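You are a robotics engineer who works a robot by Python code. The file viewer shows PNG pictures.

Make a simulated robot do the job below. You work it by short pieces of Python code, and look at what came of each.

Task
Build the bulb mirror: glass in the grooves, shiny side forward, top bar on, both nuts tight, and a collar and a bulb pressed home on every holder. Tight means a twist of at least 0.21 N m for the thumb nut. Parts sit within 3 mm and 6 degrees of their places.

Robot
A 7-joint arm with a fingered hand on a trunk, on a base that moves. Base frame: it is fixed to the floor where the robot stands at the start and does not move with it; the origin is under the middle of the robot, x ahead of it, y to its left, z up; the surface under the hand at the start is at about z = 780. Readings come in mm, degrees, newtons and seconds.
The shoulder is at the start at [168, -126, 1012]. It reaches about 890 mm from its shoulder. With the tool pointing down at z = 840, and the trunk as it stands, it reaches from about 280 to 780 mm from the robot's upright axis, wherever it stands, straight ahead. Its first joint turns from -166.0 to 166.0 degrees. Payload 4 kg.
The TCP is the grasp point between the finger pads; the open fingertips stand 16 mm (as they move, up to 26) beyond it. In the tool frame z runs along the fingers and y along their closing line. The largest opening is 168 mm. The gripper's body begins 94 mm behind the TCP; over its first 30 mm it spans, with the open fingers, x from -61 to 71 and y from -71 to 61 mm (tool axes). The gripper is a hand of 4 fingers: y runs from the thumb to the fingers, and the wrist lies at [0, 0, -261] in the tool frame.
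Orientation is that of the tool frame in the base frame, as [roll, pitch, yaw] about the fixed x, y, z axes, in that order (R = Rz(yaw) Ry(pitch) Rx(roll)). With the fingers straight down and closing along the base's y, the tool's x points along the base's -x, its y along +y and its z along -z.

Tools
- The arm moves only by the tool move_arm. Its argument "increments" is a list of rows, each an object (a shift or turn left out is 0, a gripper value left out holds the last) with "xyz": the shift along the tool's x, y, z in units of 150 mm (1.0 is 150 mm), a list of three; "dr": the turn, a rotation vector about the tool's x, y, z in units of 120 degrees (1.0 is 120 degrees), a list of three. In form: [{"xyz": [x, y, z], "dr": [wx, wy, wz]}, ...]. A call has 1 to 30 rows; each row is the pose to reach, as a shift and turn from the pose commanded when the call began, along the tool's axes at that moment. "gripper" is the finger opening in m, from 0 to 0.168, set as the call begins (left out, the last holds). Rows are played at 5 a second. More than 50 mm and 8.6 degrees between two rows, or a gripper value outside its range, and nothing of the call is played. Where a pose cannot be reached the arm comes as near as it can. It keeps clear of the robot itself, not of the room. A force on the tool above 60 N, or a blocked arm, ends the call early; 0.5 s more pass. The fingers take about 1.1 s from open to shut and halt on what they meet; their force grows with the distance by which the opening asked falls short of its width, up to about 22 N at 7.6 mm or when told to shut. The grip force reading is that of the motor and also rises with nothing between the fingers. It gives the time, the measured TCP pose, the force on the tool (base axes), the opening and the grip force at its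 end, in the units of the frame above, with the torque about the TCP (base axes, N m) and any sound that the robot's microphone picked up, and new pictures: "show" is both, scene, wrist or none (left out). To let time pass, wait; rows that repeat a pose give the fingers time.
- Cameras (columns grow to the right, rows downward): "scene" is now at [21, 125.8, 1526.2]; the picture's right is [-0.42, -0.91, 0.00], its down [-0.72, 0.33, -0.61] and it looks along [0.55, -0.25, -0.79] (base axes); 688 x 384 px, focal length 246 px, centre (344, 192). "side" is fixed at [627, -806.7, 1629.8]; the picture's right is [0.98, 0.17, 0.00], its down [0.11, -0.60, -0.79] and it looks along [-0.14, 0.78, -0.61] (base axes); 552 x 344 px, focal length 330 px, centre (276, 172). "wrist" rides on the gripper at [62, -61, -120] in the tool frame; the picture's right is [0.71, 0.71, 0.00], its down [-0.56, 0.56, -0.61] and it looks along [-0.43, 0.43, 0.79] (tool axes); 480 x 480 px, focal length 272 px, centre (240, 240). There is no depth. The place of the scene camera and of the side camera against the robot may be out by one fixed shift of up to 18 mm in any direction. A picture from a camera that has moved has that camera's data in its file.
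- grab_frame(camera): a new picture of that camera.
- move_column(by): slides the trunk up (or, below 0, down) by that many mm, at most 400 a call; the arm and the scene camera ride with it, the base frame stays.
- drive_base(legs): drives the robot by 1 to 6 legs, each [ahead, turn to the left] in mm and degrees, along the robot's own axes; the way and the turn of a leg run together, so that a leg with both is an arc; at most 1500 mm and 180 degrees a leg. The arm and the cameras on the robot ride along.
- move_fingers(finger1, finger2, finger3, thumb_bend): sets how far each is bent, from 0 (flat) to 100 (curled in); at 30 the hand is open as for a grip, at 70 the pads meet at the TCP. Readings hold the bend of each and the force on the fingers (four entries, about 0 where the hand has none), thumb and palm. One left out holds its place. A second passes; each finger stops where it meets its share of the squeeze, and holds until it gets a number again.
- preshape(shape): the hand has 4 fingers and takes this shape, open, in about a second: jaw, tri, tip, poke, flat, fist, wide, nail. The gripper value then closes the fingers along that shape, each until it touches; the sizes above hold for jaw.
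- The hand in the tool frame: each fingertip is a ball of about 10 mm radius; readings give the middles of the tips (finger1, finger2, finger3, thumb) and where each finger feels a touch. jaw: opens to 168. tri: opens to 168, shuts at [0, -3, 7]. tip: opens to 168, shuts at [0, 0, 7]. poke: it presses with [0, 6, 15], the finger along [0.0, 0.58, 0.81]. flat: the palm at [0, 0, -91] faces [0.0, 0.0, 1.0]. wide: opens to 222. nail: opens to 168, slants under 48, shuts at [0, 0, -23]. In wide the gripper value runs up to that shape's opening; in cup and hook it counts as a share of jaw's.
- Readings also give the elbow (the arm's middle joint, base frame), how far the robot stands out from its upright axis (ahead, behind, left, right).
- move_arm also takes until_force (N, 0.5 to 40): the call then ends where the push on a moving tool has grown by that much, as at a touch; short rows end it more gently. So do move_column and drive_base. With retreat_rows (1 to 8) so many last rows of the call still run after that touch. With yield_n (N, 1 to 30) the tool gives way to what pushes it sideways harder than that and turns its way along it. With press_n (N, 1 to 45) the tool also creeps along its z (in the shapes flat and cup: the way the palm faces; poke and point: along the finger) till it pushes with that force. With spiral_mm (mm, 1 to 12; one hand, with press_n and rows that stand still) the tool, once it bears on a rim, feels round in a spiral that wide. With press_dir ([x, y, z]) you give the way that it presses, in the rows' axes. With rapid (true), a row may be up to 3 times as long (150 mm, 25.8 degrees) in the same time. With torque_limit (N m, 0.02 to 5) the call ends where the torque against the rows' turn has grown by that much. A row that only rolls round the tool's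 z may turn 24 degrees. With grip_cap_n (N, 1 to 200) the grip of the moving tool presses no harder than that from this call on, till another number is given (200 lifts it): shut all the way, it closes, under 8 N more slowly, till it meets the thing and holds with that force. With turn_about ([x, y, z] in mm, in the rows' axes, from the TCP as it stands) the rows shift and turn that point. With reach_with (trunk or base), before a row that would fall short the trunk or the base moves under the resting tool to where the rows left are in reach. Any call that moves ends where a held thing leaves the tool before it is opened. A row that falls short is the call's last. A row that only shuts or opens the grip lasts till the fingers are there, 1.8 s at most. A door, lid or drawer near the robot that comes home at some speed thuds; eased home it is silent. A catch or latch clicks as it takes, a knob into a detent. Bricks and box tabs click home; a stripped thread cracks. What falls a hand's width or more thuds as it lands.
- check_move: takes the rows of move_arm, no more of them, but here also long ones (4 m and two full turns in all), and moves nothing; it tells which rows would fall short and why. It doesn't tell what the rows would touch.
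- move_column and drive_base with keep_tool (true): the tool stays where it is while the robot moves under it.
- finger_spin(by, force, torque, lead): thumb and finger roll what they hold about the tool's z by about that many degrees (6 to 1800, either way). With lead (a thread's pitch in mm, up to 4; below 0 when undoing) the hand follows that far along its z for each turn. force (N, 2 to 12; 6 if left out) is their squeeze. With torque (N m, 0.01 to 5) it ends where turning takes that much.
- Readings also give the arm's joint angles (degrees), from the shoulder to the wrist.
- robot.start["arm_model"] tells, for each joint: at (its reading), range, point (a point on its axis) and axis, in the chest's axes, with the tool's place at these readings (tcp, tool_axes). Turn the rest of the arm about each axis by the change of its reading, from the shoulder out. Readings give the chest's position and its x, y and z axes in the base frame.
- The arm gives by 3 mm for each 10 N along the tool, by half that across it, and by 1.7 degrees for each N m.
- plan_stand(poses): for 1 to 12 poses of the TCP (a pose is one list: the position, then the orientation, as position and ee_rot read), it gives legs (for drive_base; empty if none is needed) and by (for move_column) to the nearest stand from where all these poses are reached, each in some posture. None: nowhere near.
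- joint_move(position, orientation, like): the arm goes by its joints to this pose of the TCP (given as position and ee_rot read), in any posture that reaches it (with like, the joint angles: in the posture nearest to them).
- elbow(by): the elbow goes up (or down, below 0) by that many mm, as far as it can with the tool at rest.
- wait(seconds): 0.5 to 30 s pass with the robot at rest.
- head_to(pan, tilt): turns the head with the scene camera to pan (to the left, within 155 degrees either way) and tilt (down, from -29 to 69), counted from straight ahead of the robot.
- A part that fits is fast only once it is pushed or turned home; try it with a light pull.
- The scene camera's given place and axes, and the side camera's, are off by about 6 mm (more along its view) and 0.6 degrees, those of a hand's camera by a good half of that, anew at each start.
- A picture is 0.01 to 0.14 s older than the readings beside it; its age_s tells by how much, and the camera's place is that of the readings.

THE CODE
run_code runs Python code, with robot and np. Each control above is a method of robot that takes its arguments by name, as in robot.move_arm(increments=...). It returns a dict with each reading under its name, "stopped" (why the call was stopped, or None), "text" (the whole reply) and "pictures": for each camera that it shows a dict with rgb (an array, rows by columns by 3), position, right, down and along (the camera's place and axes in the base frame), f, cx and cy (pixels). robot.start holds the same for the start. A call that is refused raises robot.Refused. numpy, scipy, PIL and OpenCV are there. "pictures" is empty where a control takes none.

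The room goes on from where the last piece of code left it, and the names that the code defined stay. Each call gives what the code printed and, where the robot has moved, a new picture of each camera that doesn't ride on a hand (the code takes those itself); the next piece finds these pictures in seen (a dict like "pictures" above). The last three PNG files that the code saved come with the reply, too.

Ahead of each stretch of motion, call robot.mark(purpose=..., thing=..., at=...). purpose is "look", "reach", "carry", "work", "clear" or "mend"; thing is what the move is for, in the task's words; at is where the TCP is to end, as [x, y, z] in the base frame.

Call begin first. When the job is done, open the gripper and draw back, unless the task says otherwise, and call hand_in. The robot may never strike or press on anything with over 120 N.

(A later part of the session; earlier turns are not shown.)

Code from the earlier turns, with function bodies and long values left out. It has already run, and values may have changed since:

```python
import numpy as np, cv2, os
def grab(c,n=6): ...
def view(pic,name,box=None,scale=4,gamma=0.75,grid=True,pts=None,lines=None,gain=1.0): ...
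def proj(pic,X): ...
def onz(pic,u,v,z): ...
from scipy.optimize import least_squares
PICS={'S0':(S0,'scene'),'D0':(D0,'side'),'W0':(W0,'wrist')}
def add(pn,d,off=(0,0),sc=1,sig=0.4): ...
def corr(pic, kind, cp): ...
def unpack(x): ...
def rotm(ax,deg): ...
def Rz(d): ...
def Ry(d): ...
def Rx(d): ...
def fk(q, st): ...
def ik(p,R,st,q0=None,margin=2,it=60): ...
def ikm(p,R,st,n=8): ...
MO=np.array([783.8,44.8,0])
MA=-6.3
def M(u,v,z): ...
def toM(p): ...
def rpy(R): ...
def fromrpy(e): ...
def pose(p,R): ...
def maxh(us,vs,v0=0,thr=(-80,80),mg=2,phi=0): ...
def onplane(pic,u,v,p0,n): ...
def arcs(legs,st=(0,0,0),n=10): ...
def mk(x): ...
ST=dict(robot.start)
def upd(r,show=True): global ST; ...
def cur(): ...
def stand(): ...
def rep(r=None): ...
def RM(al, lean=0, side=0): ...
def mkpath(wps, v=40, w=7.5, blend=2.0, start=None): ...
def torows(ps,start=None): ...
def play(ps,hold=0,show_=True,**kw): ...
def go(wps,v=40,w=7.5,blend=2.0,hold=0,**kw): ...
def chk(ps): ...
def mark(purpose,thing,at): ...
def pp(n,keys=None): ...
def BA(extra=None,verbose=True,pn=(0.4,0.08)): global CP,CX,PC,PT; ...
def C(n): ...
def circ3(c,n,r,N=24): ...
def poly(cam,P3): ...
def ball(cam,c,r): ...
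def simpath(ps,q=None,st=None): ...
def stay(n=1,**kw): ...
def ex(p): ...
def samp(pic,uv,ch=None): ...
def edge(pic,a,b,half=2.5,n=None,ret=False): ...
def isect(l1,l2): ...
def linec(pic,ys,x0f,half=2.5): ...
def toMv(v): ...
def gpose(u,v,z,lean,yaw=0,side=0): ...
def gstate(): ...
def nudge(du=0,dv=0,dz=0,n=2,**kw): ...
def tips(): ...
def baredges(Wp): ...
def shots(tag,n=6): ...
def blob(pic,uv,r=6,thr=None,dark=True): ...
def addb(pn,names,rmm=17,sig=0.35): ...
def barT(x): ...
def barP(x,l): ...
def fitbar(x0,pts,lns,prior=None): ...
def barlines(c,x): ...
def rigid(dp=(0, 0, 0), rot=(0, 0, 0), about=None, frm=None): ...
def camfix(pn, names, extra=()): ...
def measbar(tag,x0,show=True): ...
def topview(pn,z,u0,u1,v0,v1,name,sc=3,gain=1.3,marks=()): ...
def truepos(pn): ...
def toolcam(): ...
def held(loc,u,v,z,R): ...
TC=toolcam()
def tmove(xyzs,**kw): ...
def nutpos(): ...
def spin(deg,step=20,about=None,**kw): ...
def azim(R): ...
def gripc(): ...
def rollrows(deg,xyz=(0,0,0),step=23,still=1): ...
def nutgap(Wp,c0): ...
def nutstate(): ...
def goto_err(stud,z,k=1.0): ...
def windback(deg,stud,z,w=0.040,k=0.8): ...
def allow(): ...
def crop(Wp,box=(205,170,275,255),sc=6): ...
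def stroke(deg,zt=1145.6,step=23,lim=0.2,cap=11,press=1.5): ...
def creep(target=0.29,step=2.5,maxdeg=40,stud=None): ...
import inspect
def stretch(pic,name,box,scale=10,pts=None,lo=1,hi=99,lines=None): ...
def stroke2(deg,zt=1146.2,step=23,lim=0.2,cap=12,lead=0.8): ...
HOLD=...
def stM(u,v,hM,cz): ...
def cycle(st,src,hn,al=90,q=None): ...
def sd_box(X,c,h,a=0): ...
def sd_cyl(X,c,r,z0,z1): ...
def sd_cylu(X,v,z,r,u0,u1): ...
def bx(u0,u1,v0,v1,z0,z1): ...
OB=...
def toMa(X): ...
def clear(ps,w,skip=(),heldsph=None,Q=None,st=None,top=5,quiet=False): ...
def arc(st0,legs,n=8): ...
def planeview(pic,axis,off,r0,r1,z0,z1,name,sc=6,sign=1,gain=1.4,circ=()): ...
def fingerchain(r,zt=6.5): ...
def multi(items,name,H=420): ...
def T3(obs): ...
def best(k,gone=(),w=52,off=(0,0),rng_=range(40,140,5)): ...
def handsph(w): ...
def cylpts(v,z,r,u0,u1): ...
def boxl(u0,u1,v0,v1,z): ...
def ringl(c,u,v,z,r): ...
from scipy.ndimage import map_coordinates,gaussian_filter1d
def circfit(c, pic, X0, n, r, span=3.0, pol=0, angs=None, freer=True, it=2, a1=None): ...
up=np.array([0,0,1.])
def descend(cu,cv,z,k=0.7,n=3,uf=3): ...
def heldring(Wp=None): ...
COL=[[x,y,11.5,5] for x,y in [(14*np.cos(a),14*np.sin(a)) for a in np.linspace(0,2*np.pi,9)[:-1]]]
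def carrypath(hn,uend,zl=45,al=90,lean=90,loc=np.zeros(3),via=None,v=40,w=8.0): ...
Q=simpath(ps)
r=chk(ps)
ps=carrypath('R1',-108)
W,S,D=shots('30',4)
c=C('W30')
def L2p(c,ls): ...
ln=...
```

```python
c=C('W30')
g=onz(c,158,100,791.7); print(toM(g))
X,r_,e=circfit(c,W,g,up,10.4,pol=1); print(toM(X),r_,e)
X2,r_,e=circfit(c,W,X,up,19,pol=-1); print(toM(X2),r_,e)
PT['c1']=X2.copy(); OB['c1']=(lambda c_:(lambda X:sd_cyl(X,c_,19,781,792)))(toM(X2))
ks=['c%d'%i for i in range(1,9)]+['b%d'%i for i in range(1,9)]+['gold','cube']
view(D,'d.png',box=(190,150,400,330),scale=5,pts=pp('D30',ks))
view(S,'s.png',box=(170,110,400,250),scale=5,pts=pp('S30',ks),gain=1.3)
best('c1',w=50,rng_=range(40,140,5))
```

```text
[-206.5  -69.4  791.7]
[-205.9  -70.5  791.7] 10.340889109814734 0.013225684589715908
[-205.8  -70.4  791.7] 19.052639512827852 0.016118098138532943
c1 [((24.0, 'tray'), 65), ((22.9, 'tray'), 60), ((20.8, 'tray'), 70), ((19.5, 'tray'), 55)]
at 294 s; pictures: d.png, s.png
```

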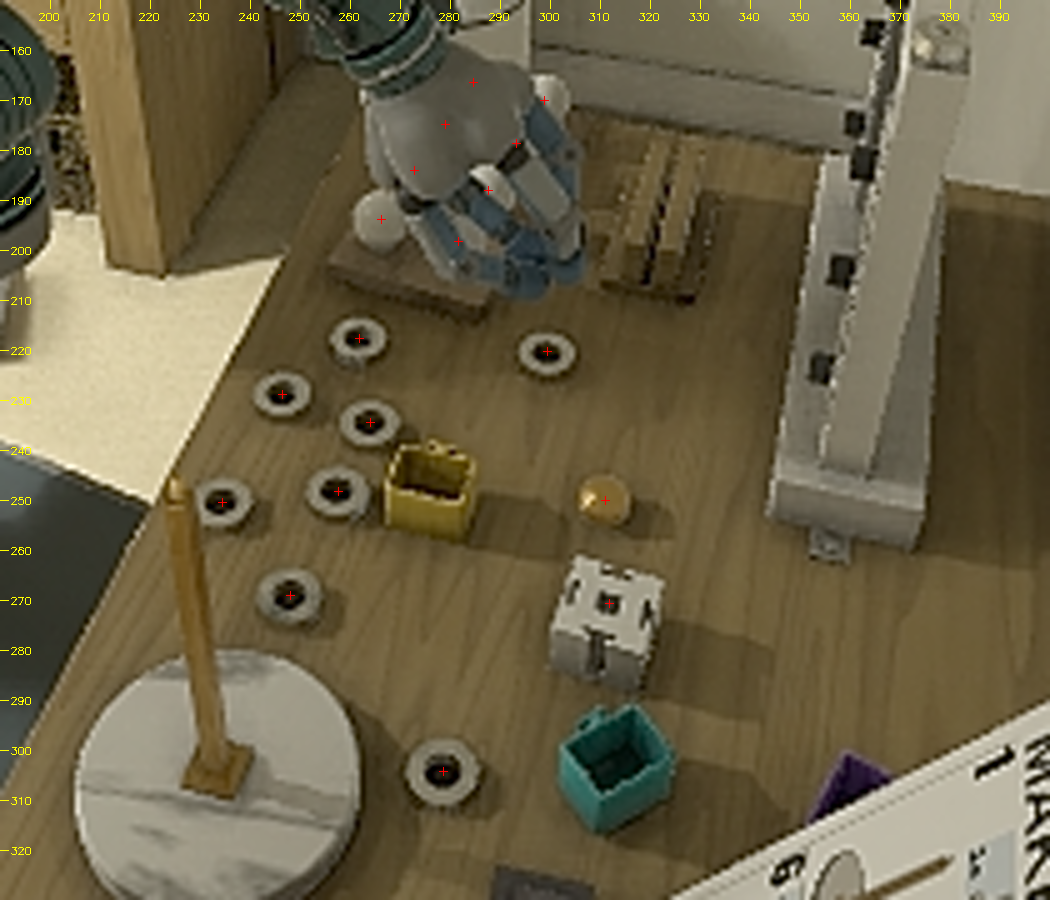

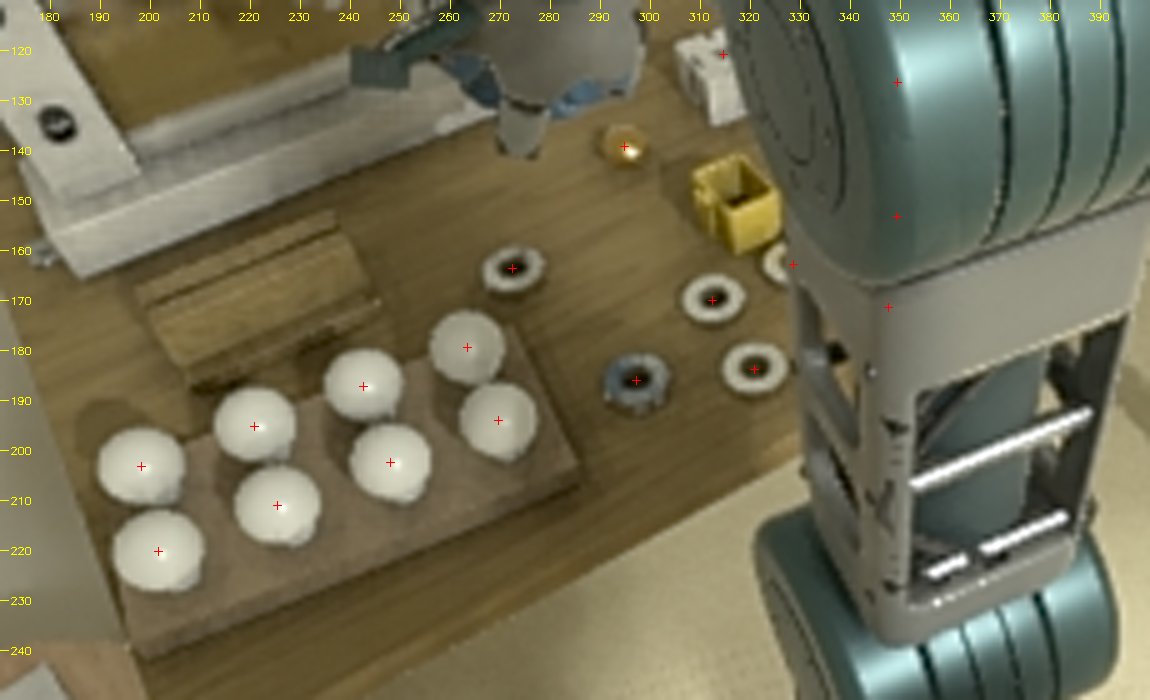

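```python
s=toM(PT['c1'])
mark('mend','collar',M(s[0],s[1],797.5))
wps=[(M(s[0],s[1]-2,850),RM(80),30),(M(s[0],s[1],811),RM(80),16)]
ps=mkpath(wps,blend=2); Q=simpath(ps); clear(ps,50,skip=('c1',),Q=Q); print(len(ps))
play(ps,hold=1,gripper=0.050)
def seecollar(k):
    W=grab('wrist',3); c=corr(W,'wrist',CP); s=toM(PT[k])
    X,r_,e=circfit(c,W,M(s[0],s[1],791.7),up,10.4,pol=1); X2,r2,e2=circfit(c,W,X,up,19,pol=-1,span=2)
    print(k,'seen',toM(X),round(r_,2),round(e,2),toM(X2),round(r2,2),round(e2,2),'planned',s)
    return toM((X+X2)/2),W
cc,W=seecollar('c1')
```

```text
clear [(12.8, 'table', 'tip', 9), (19.1, 'b1', 'finger', 9), (19.8, 'tray', 'tip', 9), (38.2, 'rack', 'finger', 9), (45.2, 'b2', 'finger', 9)]
10
t 296.6 M [-205.   -70.   809.9] rpy [179.7, 0.1, 28.8] F [0.1, 0.6, -0.4] T [0.03, -0.02, 0.03] w 49.7 gf 0.2 stop None
   q [-13.5, 3.4, 25.0, 90.6, 0.6, 64.4, 54.5] chest [-65.0, 69.1, 940.5] ff [0.0, 0.0, 0.0, 0.0, 0.0, 0.0]
   extra {"joints allow a turn about the tool's z of": [120.0, -240.0]}
c1 seen [-204.8  -69.9  791.7] 10.33 0.01 [-204.8  -69.8  791.7] 18.86 0.01 planned [-205.8  -70.4  791.7]
at 297 s; pictures: scene, side
```

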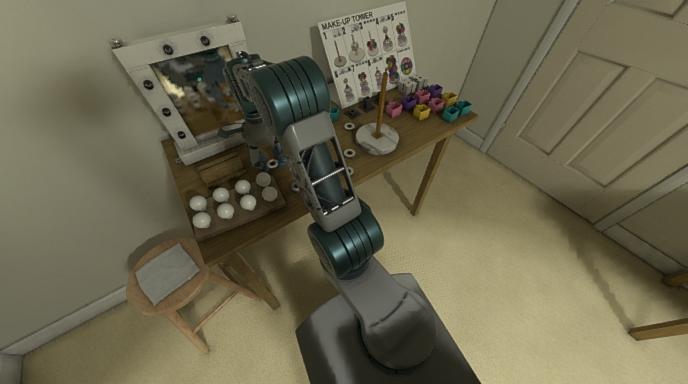

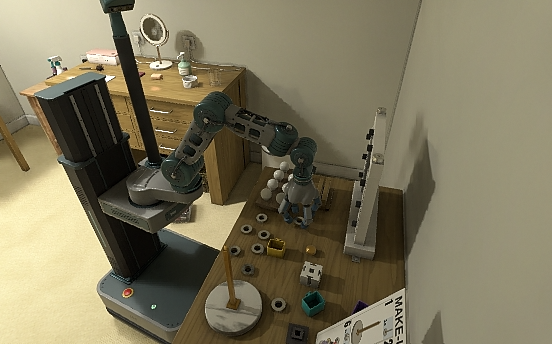

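```python
descend(cc[0],cc[1],794.5,n=4,uf=6)
print(ST['fingertips'])
```

```text
t 297.9 M [-205.6  -69.3  797.7] rpy [179.7, -0.2, 28.9] F [0.3, -0.4, 4.9] T [0.1, -0.03, -0.04] w 50.3 gf 0.2 stop None
   q [-13.5, 3.6, 25.5, 92.5, 0.1, 61.7, 54.6] chest [-65.3, 69.1, 940.6] ff [1.8, 0.4, 0.0, 0.0, 2.7, 0.0]
   extra {'touch': [[35.6, -2.1, 18.6], [-3.4, 36.8, 17.0], None, [-1.5, -35.8, 17.2]], "joints allow a turn about the tool's z of": [120.0, -240.0]}
[[33.7, -0.2, 7.4], [0.6, 35.4, 7.3], [-35.1, -0.4, 5.8], [-0.6, -34.9, 5.2]]
at 298 s; pictures: scene, side
```

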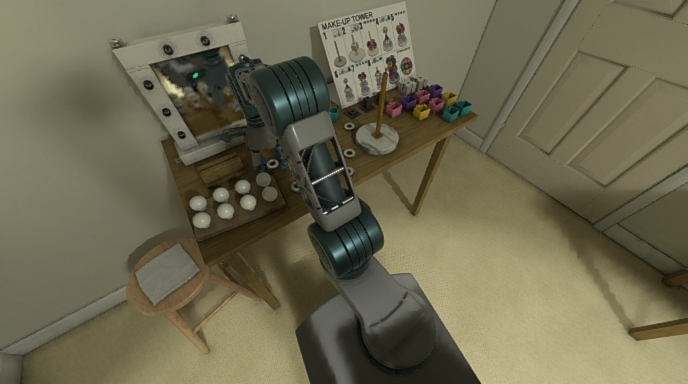

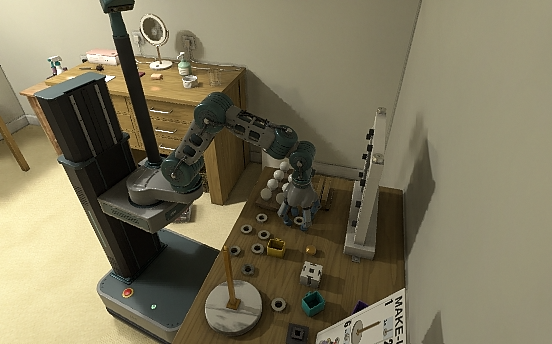

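```python
stay(4,gripper=0.0,grip_cap_n=5,press_n=5)
print(ST['fingertips'])
def ringtool(n=2,z0=8.0):
    W=grab('wrist',n); T=heldring(W); dn=np.array([0,0,-1.])
    X,r_,e=circfit(T,T,np.array([0,0,z0]),dn,10.4,pol=1)
    o=T['position']; X3=o+(X-o)*10.43/r_      # depth from the hole's size
    t=-(o[:2]@(X-o)[:2])/((X-o)[:2]@(X-o)[:2]); X4=o+t*(X-o)   # depth if on the axis
    return W,X,r_,e,X3,X4
W,X,r_,e,X3,X4=ringtool(); 
with np.printoptions(precision=2): print(X,r_,e,X3,X4)
view(W,'w.png',box=(170,150,310,290),scale=6,gain=1.2)
```

```text
t 299.2 M [-205.5  -69.   797.5] rpy [179.7, -0.1, 28.9] F [0.9, 1.3, 3.9] T [0.05, -0.1, 0.0] w 34.7 gf 5.3 stop None
   q [-13.5, 3.6, 25.5, 92.5, 0.3, 61.8, 54.6] chest [-65.3, 69.2, 940.4] ff [7.7, 5.3, 4.3, 0.0, 4.4, 0.0]
   extra {'mean force': [0.5, 0.74, 5.16], 'touch': [[20.8, 0.8, 11.1], [-0.9, 20.0, 8.7], [-18.6, -0.9, 8.3], [0.9, -18.9, 7.0]], "joints allow a turn about the tool's z of": [120.0, -240.0]}
[[24.9, 0.1, 6.0], [-0.2, 25.7, 7.1], [-26.0, 0.5, 5.9], [0.0, -26.5, 6.0]]
[-2.17  1.79  8.  ] 10.636163884113763 0.039379637436895445 [-0.93  0.57  5.49] [-0.17 -0.18  3.98]
at 299 s; pictures: scene, side, w.png
```

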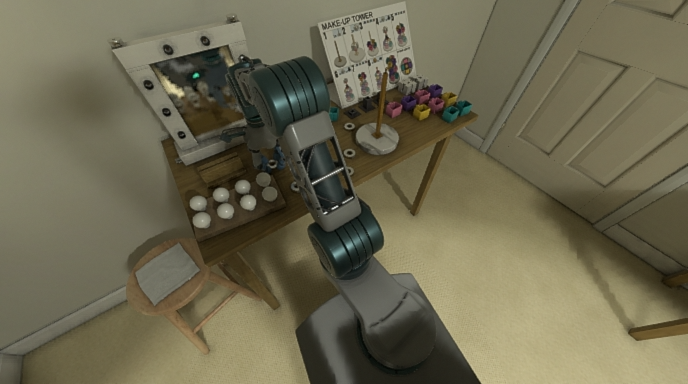

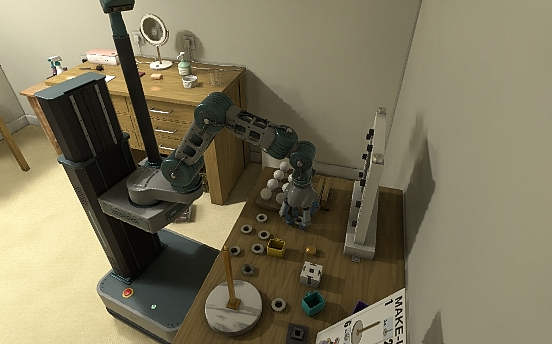

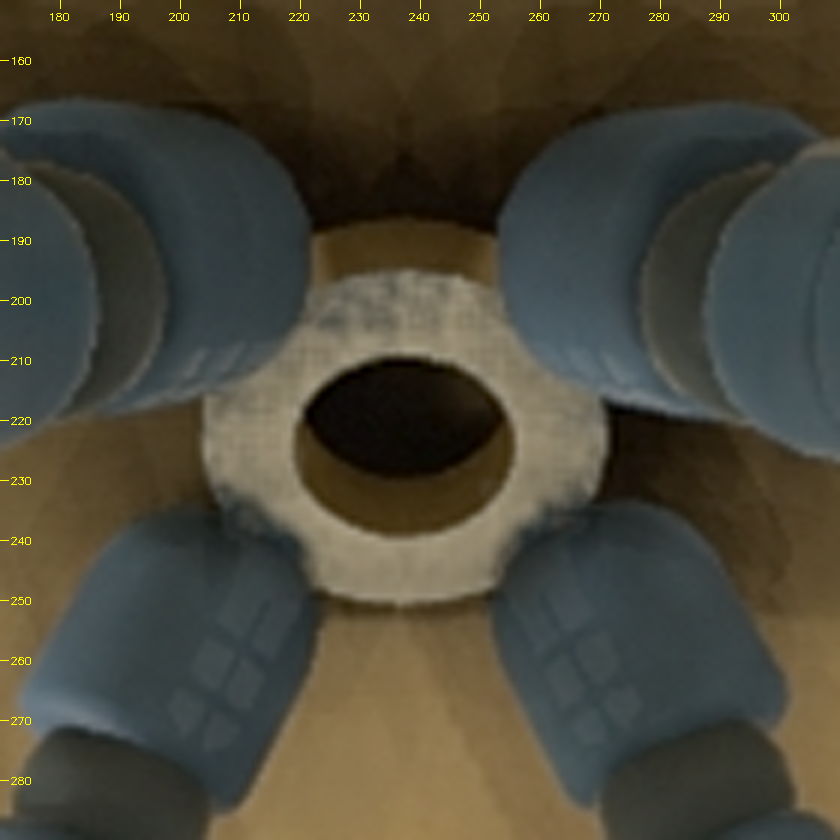

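```python
p,R=cur()
play([(p+[0,0,3],R),(p+[0,0,7],R),(p+[0,0,10],R)],grip_cap_n=3)
def mon():
    W,X,r_,e,X3,X4=ringtool(1)
    with np.printoptions(precision=2): print(ST['clock'],X,round(r_,2),X3,X4,ST['finger forces'],ST.get('touch'),ST['width'])
    return W
W=mon()
for i in range(3):
    upd(robot.wait(seconds=1.0),show=False); W=mon()
view(W,'w.png',box=(170,150,310,290),scale=6,gain=1.2)
```

```text
t 300.4 M [-205.9  -70.4  804.8] rpy [179.7, 0.0, 28.9] F [0.0, 0.2, -0.2] T [-0.01, -0.04, -0.02] w 34.0 gf 2.5 stop None
   q [-13.5, 3.5, 24.9, 91.8, 0.5, 63.2, 54.4] chest [-65.0, 69.1, 940.5] ff [2.9, 3.2, 2.2, 0.0, 3.2, 0.0]
   extra {'touch': [[17.6, 0.2, 8.3], [0.7, 18.6, 8.1], [-19.0, 0.5, 7.9], [-0.1, -18.8, 7.4]], "joints allow a turn about the tool's z of": [120.0, -240.0]}
300.4 [-2.06  1.64  8.  ] 10.6 [-1.07  0.66  5.99] [-0.2  -0.2   4.22] [2.9, 3.2, 2.2, 0.0, 3.2, 0.0] [[17.6, 0.2, 8.3], [0.7, 18.6, 8.1], [-19.0, 0.5, 7.9], [-0.1, -18.8, 7.4]] 34.0
301.4 [-2.01  1.67  8.  ] 10.57 [-1.17  0.84  6.31] [-0.16 -0.16  4.26] [2.3, 3.2, 2.1, 0.0, 3.3, 0.1] [[18.2, 0.3, 8.0], [-0.8, 18.9, 7.4], [-18.9, 0.6, 8.3], [-0.2, -17.0, 6.9]] 34.3
302.4 [-2.    1.67  8.  ] 10.57 [-1.15  0.83  6.29] [-0.15 -0.16  4.26] [2.4, 3.3, 2.0, 0.1, 3.3, 0.0] [[18.2, 0.0, 8.1], [-0.4, 19.0, 8.3], [-18.7, 0.3, 8.3], [-0.4, -17.9, 7.5]] 34.3
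303.4 [-2.    1.68  8.  ] 10.57 [-1.15  0.83  6.27] [-0.15 -0.15  4.25] [2.4, 3.3, 1.8, 0.1, 3.3, 0.0] [[18.0, 0.0, 8.5], [-0.1, 19.4, 7.6], [-19.9, 0.0, 8.2], [0.4, -17.9, 7.2]] 34.3
at 303 s; pictures: scene, side, w.png
```

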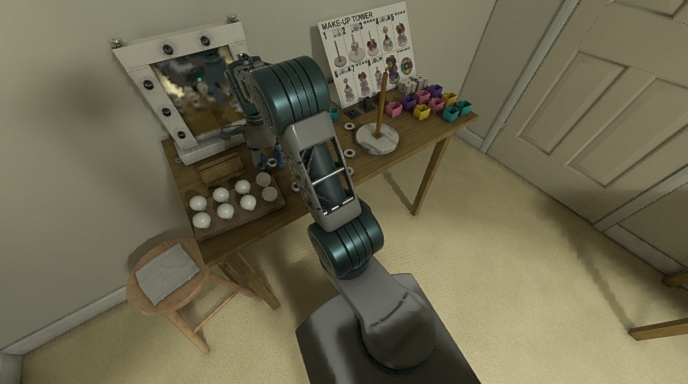

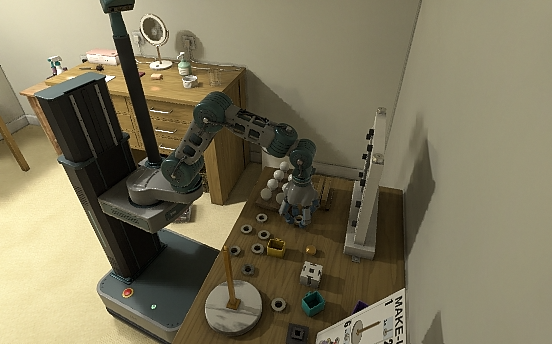

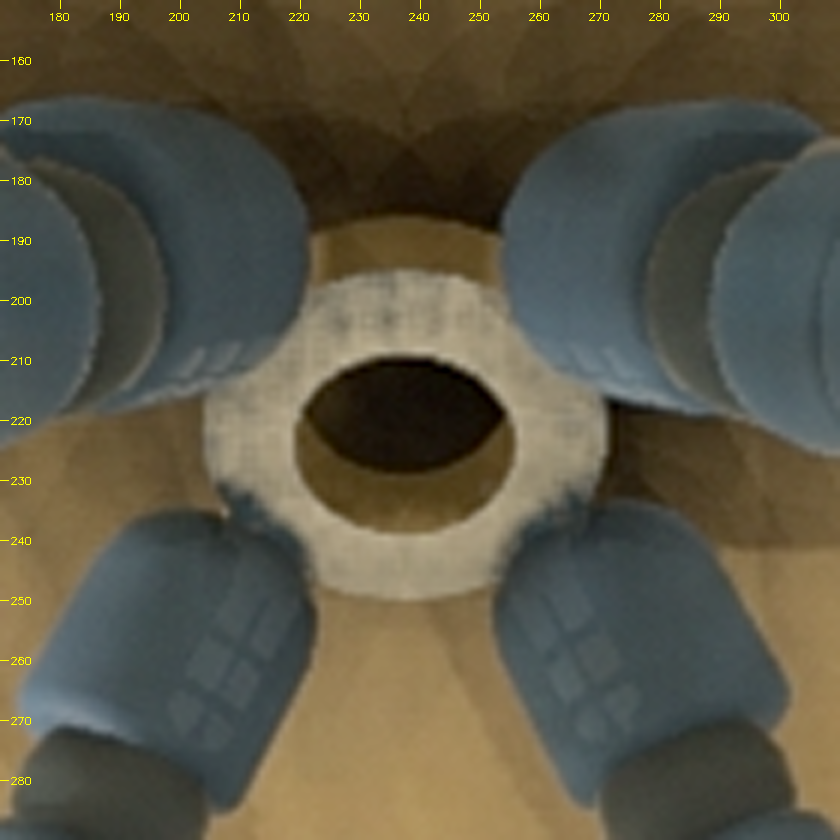

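```python
mark('carry','collar',M(-35,*HOLD['R1']))
del OB['c1']
ps=carrypath('R1',-108,zl=35,v=35); Q=simpath(ps); clear(ps[2:],34,Q=Q[2:],heldsph=COL)
play(ps,hold=1)
W=mon()
W,S,D=shots('31',4)
c=C('W31')
ln=[]
for k in HOLD: ln+=L2p(c,cylpts(*HOLD[k],9,-32.5,-18.5))
view(W,'w.png',scale=2,gain=1.2,lines=ln)
view(W,'w2.png',box=(170,130,310,270),scale=6,gain=1.2,lines=L2p(c,cylpts(*HOLD['R1'],9,-32.5,-18.5)))
```

```text
clear [(32.0, 'b1', 'finger', 0), (34.3, 'table', 'tip', 0), (35.6, 'tray', 'tip', 0), (49.5, 'rack', 'finger', 0), (55.7, 'hR1', 'held', 14)]
t 307.2 M [-107.1 -124.  1040.1] rpy [90.8, -45.3, 82.7] F [0.0, -0.5, -0.7] T [-0.01, 0.0, 0.0] w 34.3 gf 3.3 stop None
   q [-3.4, 2.1, -3.9, 135.2, -10.7, -40.2, 38.2] chest [-65.1, 69.1, 940.5] ff [2.2, 2.9, 2.0, 0.1, 3.0, 0.0]
   extra {'touch': [[18.6, 0.8, 8.0], [-0.6, 18.3, 9.1], [-18.8, 0.8, 9.2], [0.1, -17.7, 7.9]], "joints allow a turn about the tool's z of": [150.0, -230.0]}
307.2 [-1.64  1.25  8.  ] 10.66 [-0.26 -0.11  5.2 ] [-0.18 -0.19  5.04] [2.2, 2.9, 2.0, 0.1, 3.0, 0.0] [[18.6, 0.8, 8.0], [-0.6, 18.3, 9.1], [-18.8, 0.8, 9.2], [0.1, -17.7, 7.9]] 34.3
at 307 s; pictures: scene, side, w.png, w2.png
```

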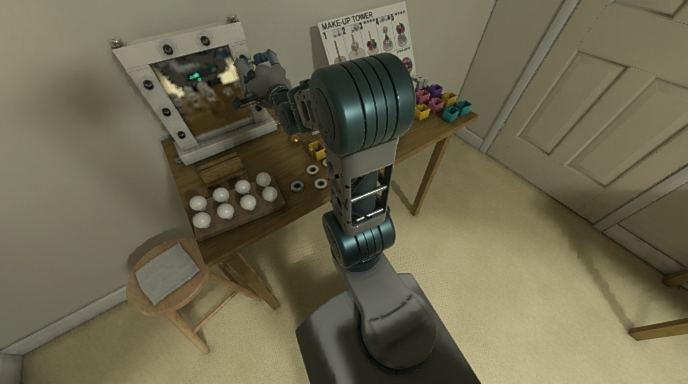

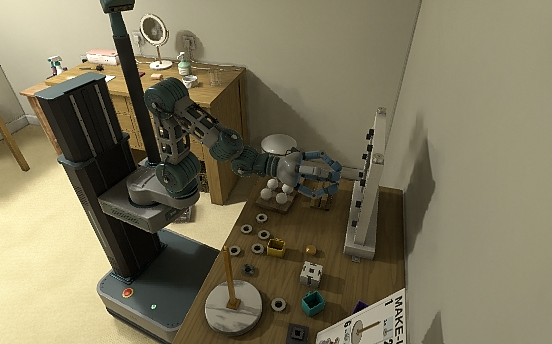

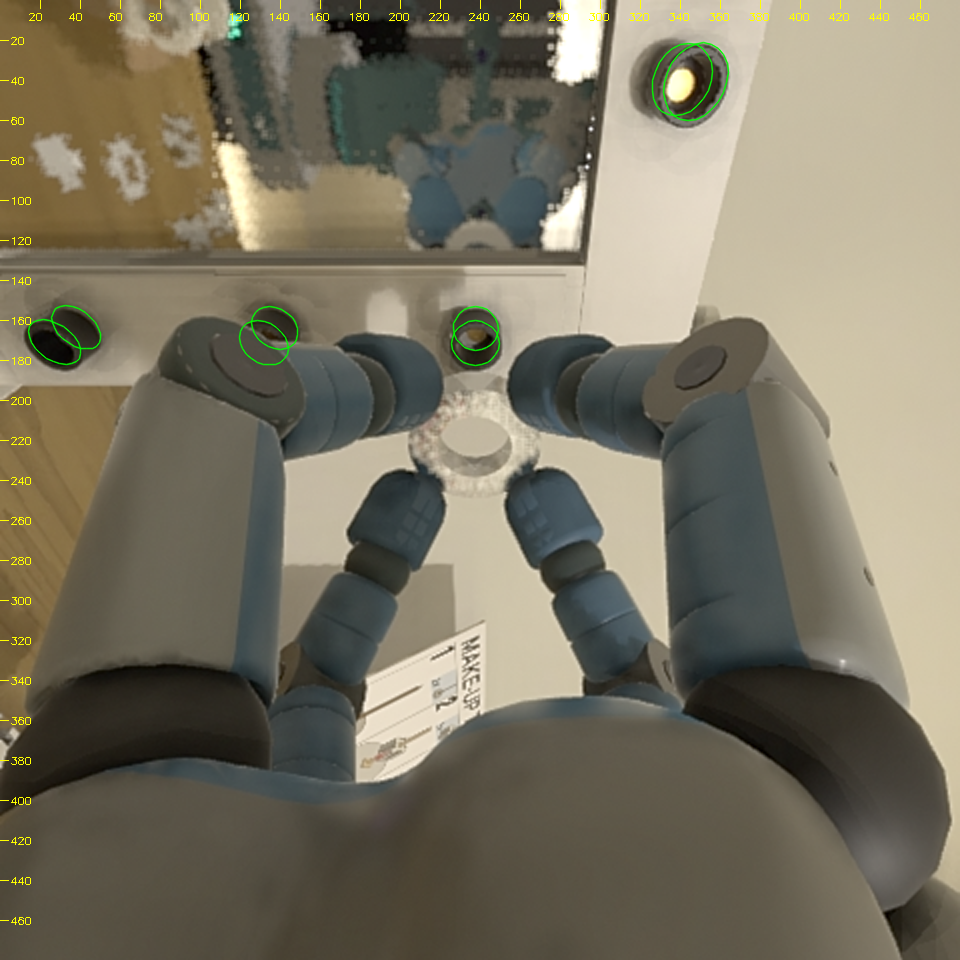

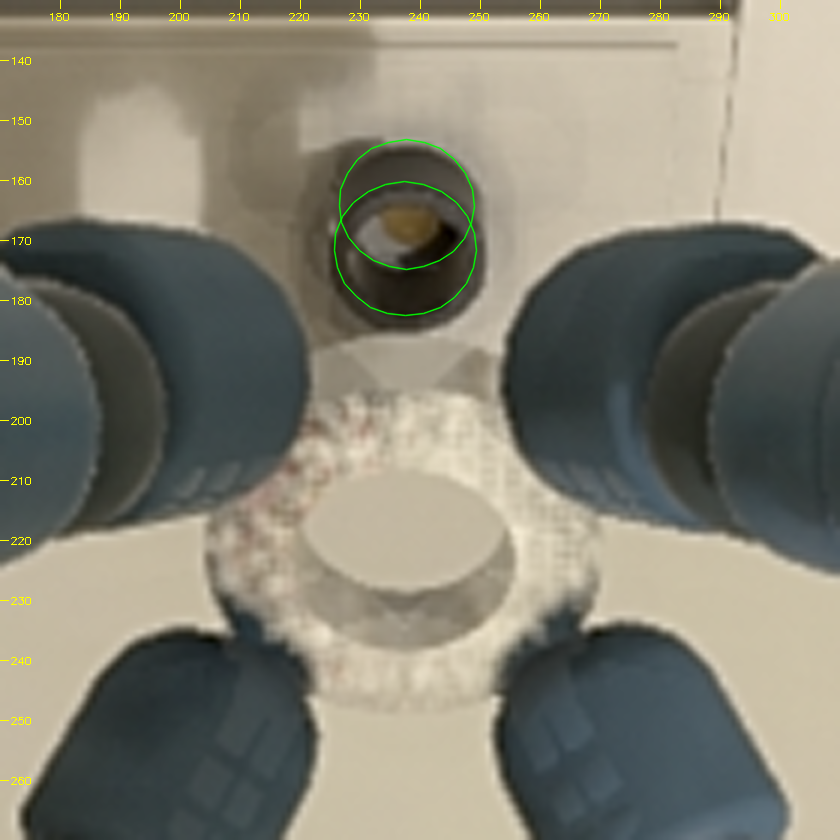

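```python
U=Rz(MA)@np.array([1.,0,0]); V=Rz(MA)@np.array([0,1.,0])
def silfit(c,pic,v,z,r=10,u0=-33,u1=-18.5,free=('v','z'),angs=None,span=2.0,verbose=True,mask=None):
    # fit the dark outline of a holder (a cylinder along u)
    g=np.asarray(pic['rgb'],float).mean(2); par=dict(v=v,z=z,r=r,u0=u0,u1=u1)
    A=np.linspace(0,2*np.pi,91)[:-1]; dirs=np.stack([np.cos(A),np.sin(A)],1)
    def pr(X): d=X-c['position']; zz=d@c['along']; return np.stack([c['cx']+c['f']*(d@c['right'])/zz,c['cy']+c['f']*(d@c['down'])/zz],-1)
    B=np.linspace(0,2*np.pi,181)[:-1]
    def outl(p): 
        X=np.concatenate([MO+np.stack([np.full_like(B,u),p['v']+p['r']*np.cos(B),p['z']+p['r']*np.sin(B)],1)@Rz(MA).T for u in (p['u0'],p['u1'])]); return pr(X)
    for it in range(3):
        O=outl(par); idx=(O@dirs.T).argmax(0); P=O[idx]; ss=np.arange(-span,span+.01,0.1); E=[];Wg=[];Dn=[]
        for p_,d_,a in zip(P,dirs,np.degrees(A)):
            if angs is not None and not angs(a): continue
            val=map_coordinates(g,[p_[1]+ss*d_[1]-0.5,p_[0]+ss*d_[0]-0.5],order=1,mode='nearest'); gr=np.gradient(gaussian_filter1d(val,4,mode='nearest')); i=gr.argmax()
            if 1<i<len(ss)-2 and gr[i]>0.6: E.append(p_+ss[i]*d_); Wg.append(min(gr[i]/3,1)); Dn.append(d_)
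        E=np.array(E);Wg=np.sqrt(Wg);Dn=np.array(Dn)
        def f(x):
            p=dict(par); p.update(dict(zip(free,x))); return Wg*((outl(p)@Dn.T).max(0)-(E*Dn).sum(1))
        s_=least_squares(f,[par[k] for k in free],loss='cauchy',f_scale=0.25); par.update(dict(zip(free,s_.x)))
    if verbose: print({k:round(float(x),2) for k,x in par.items()},'n',len(E),'res',round(float(np.median(np.abs(s_.fun))),2))
    return par
print('R1'); silfit(c,W,-123.5,1041.4,free=('v','z','r','u0'),span=3)
print('R3'); silfit(c,W,-123.5,881.4,free=('v','z','r','u0'),span=3)
print('BR'); silfit(c,W,-43,1105,u0=-32.5,free=('v','z','r'),span=3)
X,r_,e=circfit(c,W,M(-33,-124,1041.4),-U,7.8,pol=0,span=1.5); print('inner',toM(X),r_,e)
print(toM(c['position']),toMv(cur()[1][:,2]))
stretch(W,'a.png',(218,146,258,192),18,lo=0,hi=80)
stretch(W,'b.png',(318,14,372,68),15,lo=0,hi=80)
```

```text
R1
{'v': -124.8, 'z': 1041.57, 'r': 9.98, 'u0': -32.6, 'u1': -18.5} n 90 res 0.1
R3
{'v': -125.37, 'z': 879.27, 'r': 9.9, 'u0': -32.21, 'u1': -18.5} n 90 res 0.1
BR
{'v': -44.24, 'z': 1104.67, 'r': 9.91, 'u0': -32.5, 'u1': -18.5} n 85 res 0.18
inner [ -33.  -125.3 1042.2] 8.23411468373475 0.19117694107097288
[-226.5  -35.5 1044.1] [ 1. -0. -0.]
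at 307 s; pictures: a.png, b.png
```

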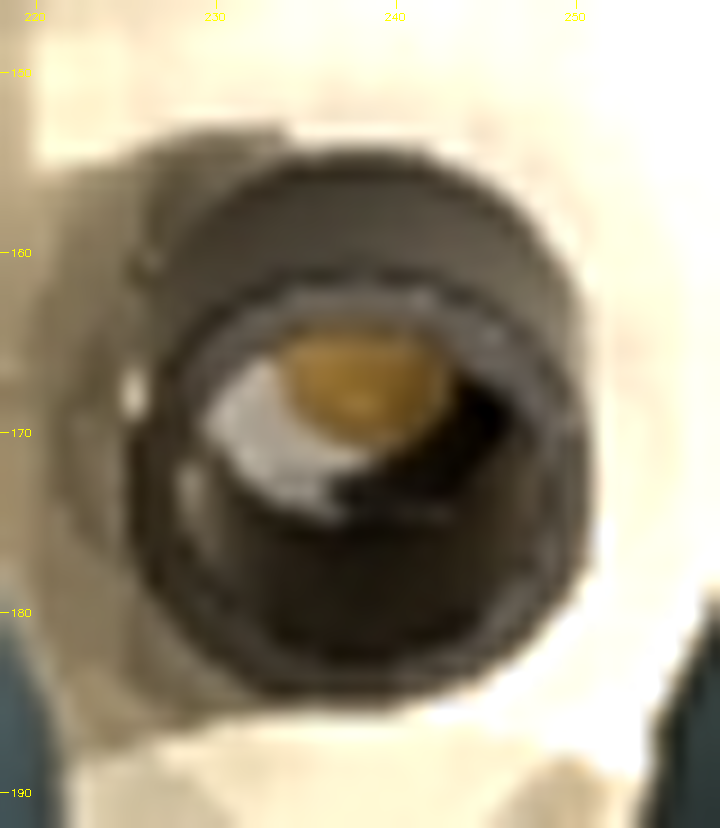

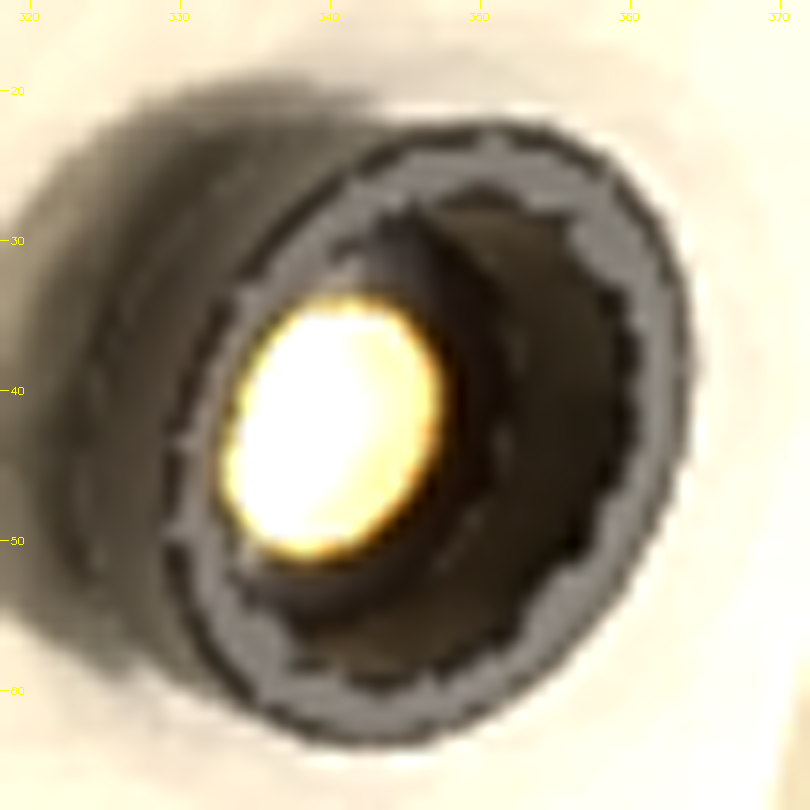

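```python
def axisinfo():
    p,R=cur(); a=toMv(R[:,2]); return 'TCP %s front %s yaw %.2f pitch %.2f'%(toM(p),toM(p+R[:,2]*17.5),np.degrees(np.arctan2(a[1],a[0])),np.degrees(np.arcsin(a[2])))
print(axisinfo())
tv,tz=-123.8,1041.5
go([(M(-59,tv,tz),RM(90,90))],v=18,blend=1.5,hold=1)
print(axisinfo())
W=mon()
c=corr(W,'wrist',CP)
view(W,'w2.png',box=(170,130,310,270),scale=6,gain=1.1,lines=L2p(c,cylpts(tv,tz,10,-32.5,-18.5)))
```

```text
TCP [-107.1 -124.  1040.1] front [ -89.6 -124.1 1039.9] yaw -0.43 pitch -0.56
t 308.7 M [ -58.3 -122.9 1042.7] rpy [89.7, -44.7, 84.0] F [0.3, -0.5, -0.1] T [0.0, 0.01, -0.01] w 34.3 gf 3.3 stop None
   q [-4.1, 1.9, 5.8, 123.9, -10.2, -39.5, 38.3] chest [-65.0, 69.0, 940.5] ff [2.3, 2.9, 2.0, 0.0, 3.0, 0.0]
   extra {'touch': [[18.0, -0.1, 7.5], [-0.4, 18.8, 8.5], [-18.9, 0.3, 8.7], [0.2, -18.3, 8.0]], "joints allow a turn about the tool's z of": [140.0, -220.0]}
TCP [ -58.3 -122.9 1042.7] front [ -40.8 -122.9 1042.8] yaw 0.09 pitch 0.21
308.7 [-1.61  1.35  8.  ] 10.43 [-1.63  1.36  8.03] [-0.12 -0.13  4.96] [2.3, 2.9, 2.0, 0.0, 3.0, 0.0] [[18.0, -0.1, 7.5], [-0.4, 18.8, 8.5], [-18.9, 0.3, 8.7], [0.2, -18.3, 8.0]] 34.3
at 309 s; pictures: scene, side, w2.png
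```

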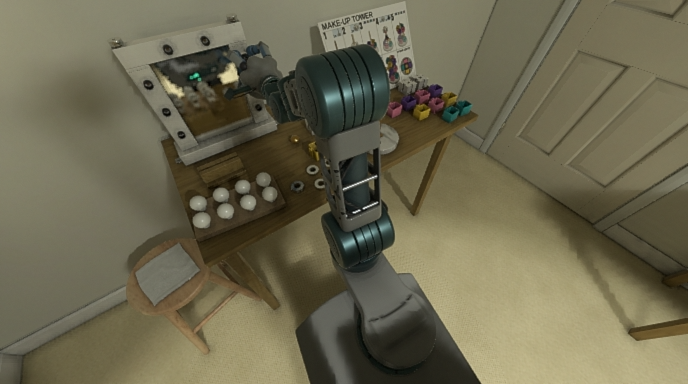

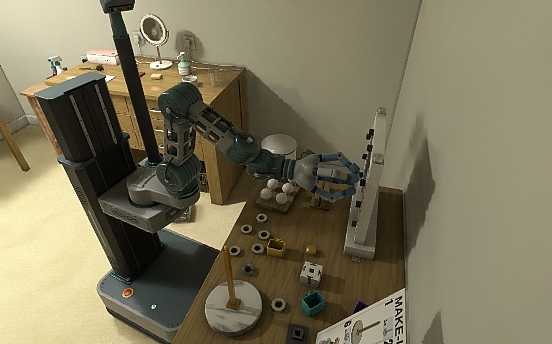

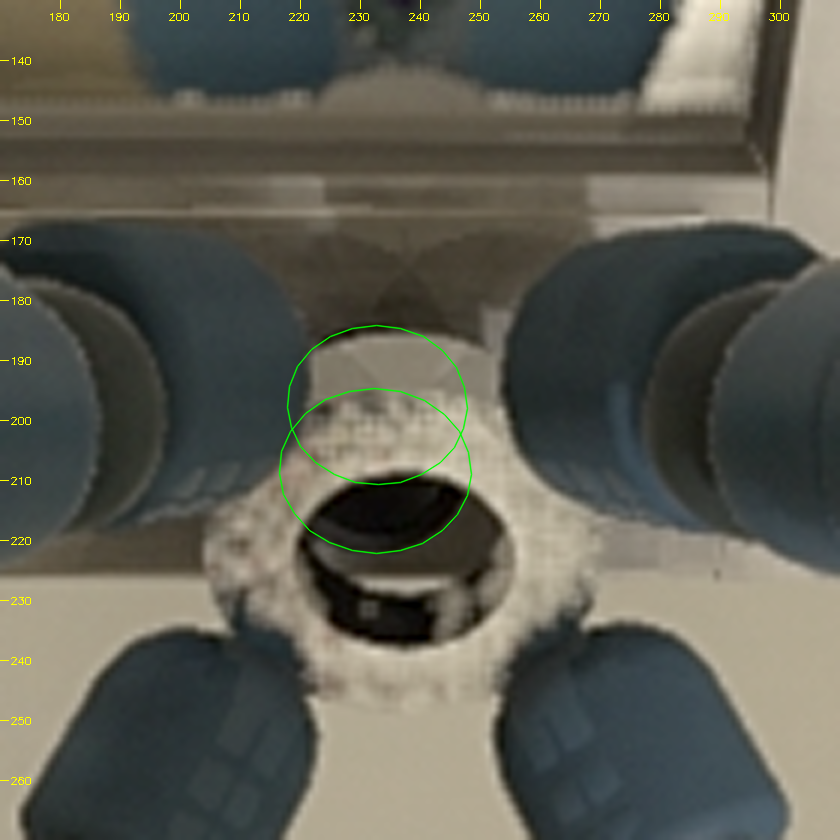

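```python
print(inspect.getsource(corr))
p,R=cur()
with np.printoptions(precision=3,suppress=True):
    print(CP)
    for nm_,cc_ in (('raw',W),('corr',c)):
        print(nm_,R.T@(cc_['position']-p),R.T@cc_['along'],R.T@cc_['right'])
    print('TC',TC['position'],TC['along'],TC['right'])
    for i in range(3):
        g_=robot.grab_frame(camera='wrist'); print(list(g_.keys()),toM(np.array(g_['pictures']['wrist']['position'])),g_['pictures']['wrist']['along'])
W=grab('wrist',6); PICS['W32']=(W,'wrist')
view(W,'w.png',scale=2,gain=1.2,lines=sum([L2p(c,cylpts(*HOLD[k],10,-32.5,-18.5)) for k in HOLD],[]))
```

```text
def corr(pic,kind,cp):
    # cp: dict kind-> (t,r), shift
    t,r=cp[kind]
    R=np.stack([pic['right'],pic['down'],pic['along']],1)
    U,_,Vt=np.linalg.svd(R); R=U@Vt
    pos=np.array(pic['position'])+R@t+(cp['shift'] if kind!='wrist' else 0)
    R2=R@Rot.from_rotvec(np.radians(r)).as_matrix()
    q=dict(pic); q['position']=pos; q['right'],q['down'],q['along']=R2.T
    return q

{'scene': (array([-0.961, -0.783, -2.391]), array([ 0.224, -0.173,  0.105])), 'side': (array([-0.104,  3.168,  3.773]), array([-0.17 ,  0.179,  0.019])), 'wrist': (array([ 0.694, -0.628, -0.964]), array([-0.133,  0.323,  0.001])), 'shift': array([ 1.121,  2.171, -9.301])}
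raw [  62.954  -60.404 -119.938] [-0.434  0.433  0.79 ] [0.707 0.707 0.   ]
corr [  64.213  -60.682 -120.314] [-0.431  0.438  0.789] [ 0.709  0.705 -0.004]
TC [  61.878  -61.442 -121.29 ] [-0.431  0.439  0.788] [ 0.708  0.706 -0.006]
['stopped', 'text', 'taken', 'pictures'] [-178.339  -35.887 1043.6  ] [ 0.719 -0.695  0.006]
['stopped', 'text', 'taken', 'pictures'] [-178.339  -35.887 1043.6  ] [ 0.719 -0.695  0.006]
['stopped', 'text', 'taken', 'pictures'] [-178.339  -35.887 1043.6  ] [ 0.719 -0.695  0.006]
at 309 s; pictures: w.png
```

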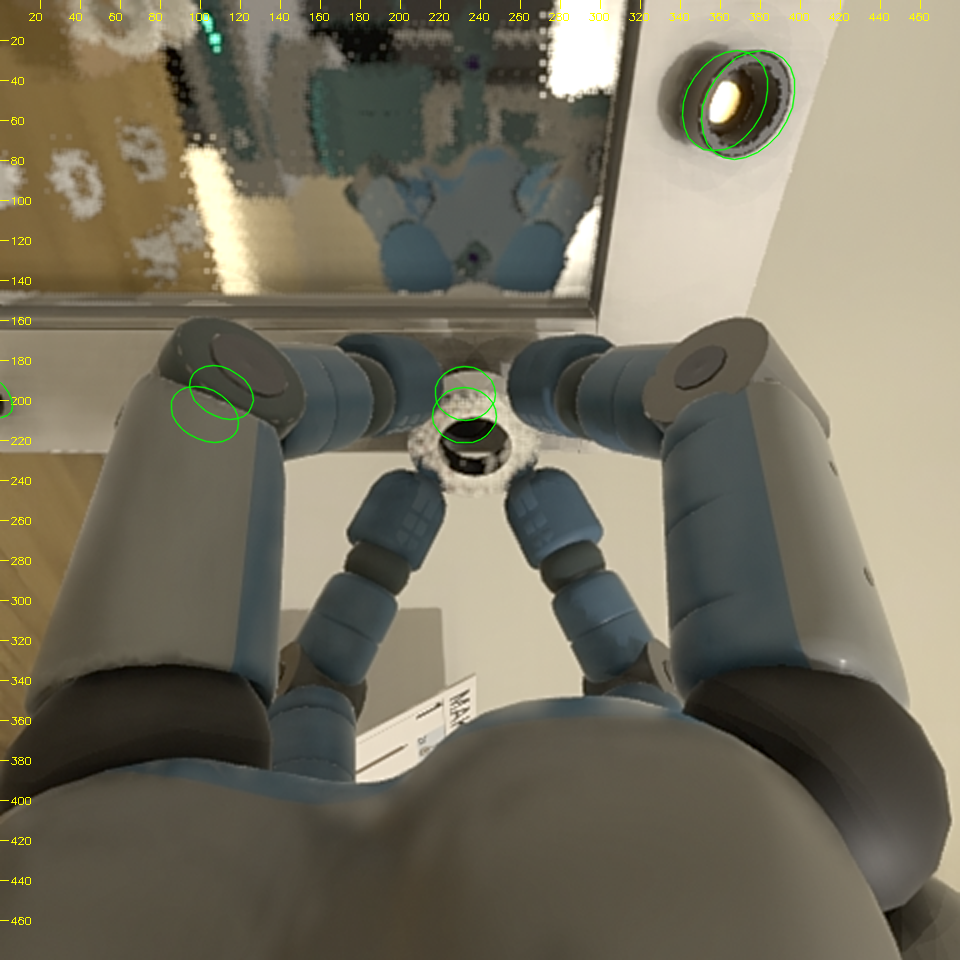

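```python
def vedge(pic,x0,x1,y0,y1):
    g=np.asarray(pic['rgb'],float).mean(2); prof=g[y0:y1,x0:x1].mean(1); return prof
for pn,xs in (('W31',(270,286)),('W32',(275,292))):
    pic=PICS[pn][0]; g=np.asarray(pic['rgb'],float).mean(2)
    print(pn); 
    prof=g[120:235,xs[0]:xs[1]].mean(1); print([(120+i,int(x)) for i,x in enumerate(prof)])
stretch(W,'a.png',(200,140,310,250),8,lo=0,hi=100)
stretch(PICS['W31'][0],'b.png',(0,110,120,210),8,lo=0,hi=100)
```

```text
W31
[(120, 179), (121, 172), (122, 167), (123, 152), (124, 125), (125, 78), (126, 44), (127, 43), (128, 45), (129, 49), (130, 51), (131, 46), (132, 72), (133, 154), (134, 145), (135, 141), (136, 139), (137, 115), (138, 138), (139, 147), (140, 145), (141, 145), (142, 145), (143, 145), (144, 145), (145, 145), (146, 144), (147, 144), (148, 144), (149, 144), (150, 143), (151, 143), (152, 143), (153, 143), (154, 143), (155, 143), (156, 144), (157, 144), (158, 145), (159, 144), (160, 144), (161, 144), (162, 144), (163, 144), (164, 143), (165, 144), (166, 147), (167, 136), (168, 86), (169, 52), (170, 41), (171, 39), (172, 39), (173, 37), (174, 35), (175, 34), (176, 32), (177, 31), (178, 29), (179, 28), (180, 26), (181, 26), (182, 27), (183, 28), (184, 28), (185, 28), (186, 27), (187, 27), (188, 26), (189, 26), (190, 26), (191, 25), (192, 25), (193, 25), (194, 26), (195, 26), (196, 27), (197, 27), (198, 27), (199, 27), (200, 27), (201, 28), (202, 29), (203, 30), (204, 33), (205, 34), (206, 36), (207, 38), (208, 40), (209, 43), (210, 46), (211, 48), (212, 52), (213, 52), (214, 57), (215, 64), (216, 80), (217, 105), (218, 131), (219, 142), (220, 140), (221, 140), (222, 140), (223, 140), (224, 140), (225, 141), (226, 140), (227, 141), (228, 140), (229, 141), (230, 141), (231, 142), (232, 144), (233, 130), (234, 87)]
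W32
[(120, 111), (121, 117), (122, 124), (123, 128), (124, 130), (125, 134), (126, 138), (127, 135), (128, 129), (129, 118), (130, 122), (131, 121), (132, 120), (133, 116), (134, 118), (135, 125), (136, 129), (137, 126), (138, 123), (139, 120), (140, 121), (141, 118), (142, 121), (143, 134), (144, 140), (145, 135), (146, 123), (147, 103), (148, 80), (149, 49), (150, 43), (151, 45), (152, 52), (153, 53), (154, 39), (155, 38), (156, 43), (157, 43), (158, 49), (159, 89), (160, 110), (161, 116), (162, 111), (163, 110), (164, 102), (165, 97), (166, 136), (167, 101), (168, 49), (169, 36), (170, 36), (171, 35), (172, 33), (173, 30), (174, 29), (175, 28), (176, 27), (177, 25), (178, 24), (179, 27), (180, 27), (181, 28), (182, 27), (183, 27), (184, 27), (185, 26), (186, 25), (187, 25), (188, 25), (189, 24), (190, 23), (191, 23), (192, 23), (193, 24), (194, 23), (195, 23), (196, 24), (197, 23), (198, 24), (199, 24), (200, 24), (201, 24), (202, 24), (203, 25), (204, 25), (205, 27), (206, 29), (207, 30), (208, 32), (209, 34), (210, 36), (211, 39), (212, 42), (213, 44), (214, 46), (215, 50), (216, 52), (217, 62), (218, 82), (219, 109), (220, 114), (221, 115), (222, 115), (223, 115), (224, 118), (225, 126), (226, 132), (227, 137), (228, 137), (229, 136), (230, 136), (231, 137), (232, 138), (233, 134), (234, 115)]
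at 309 s; pictures: a.png, b.png
```

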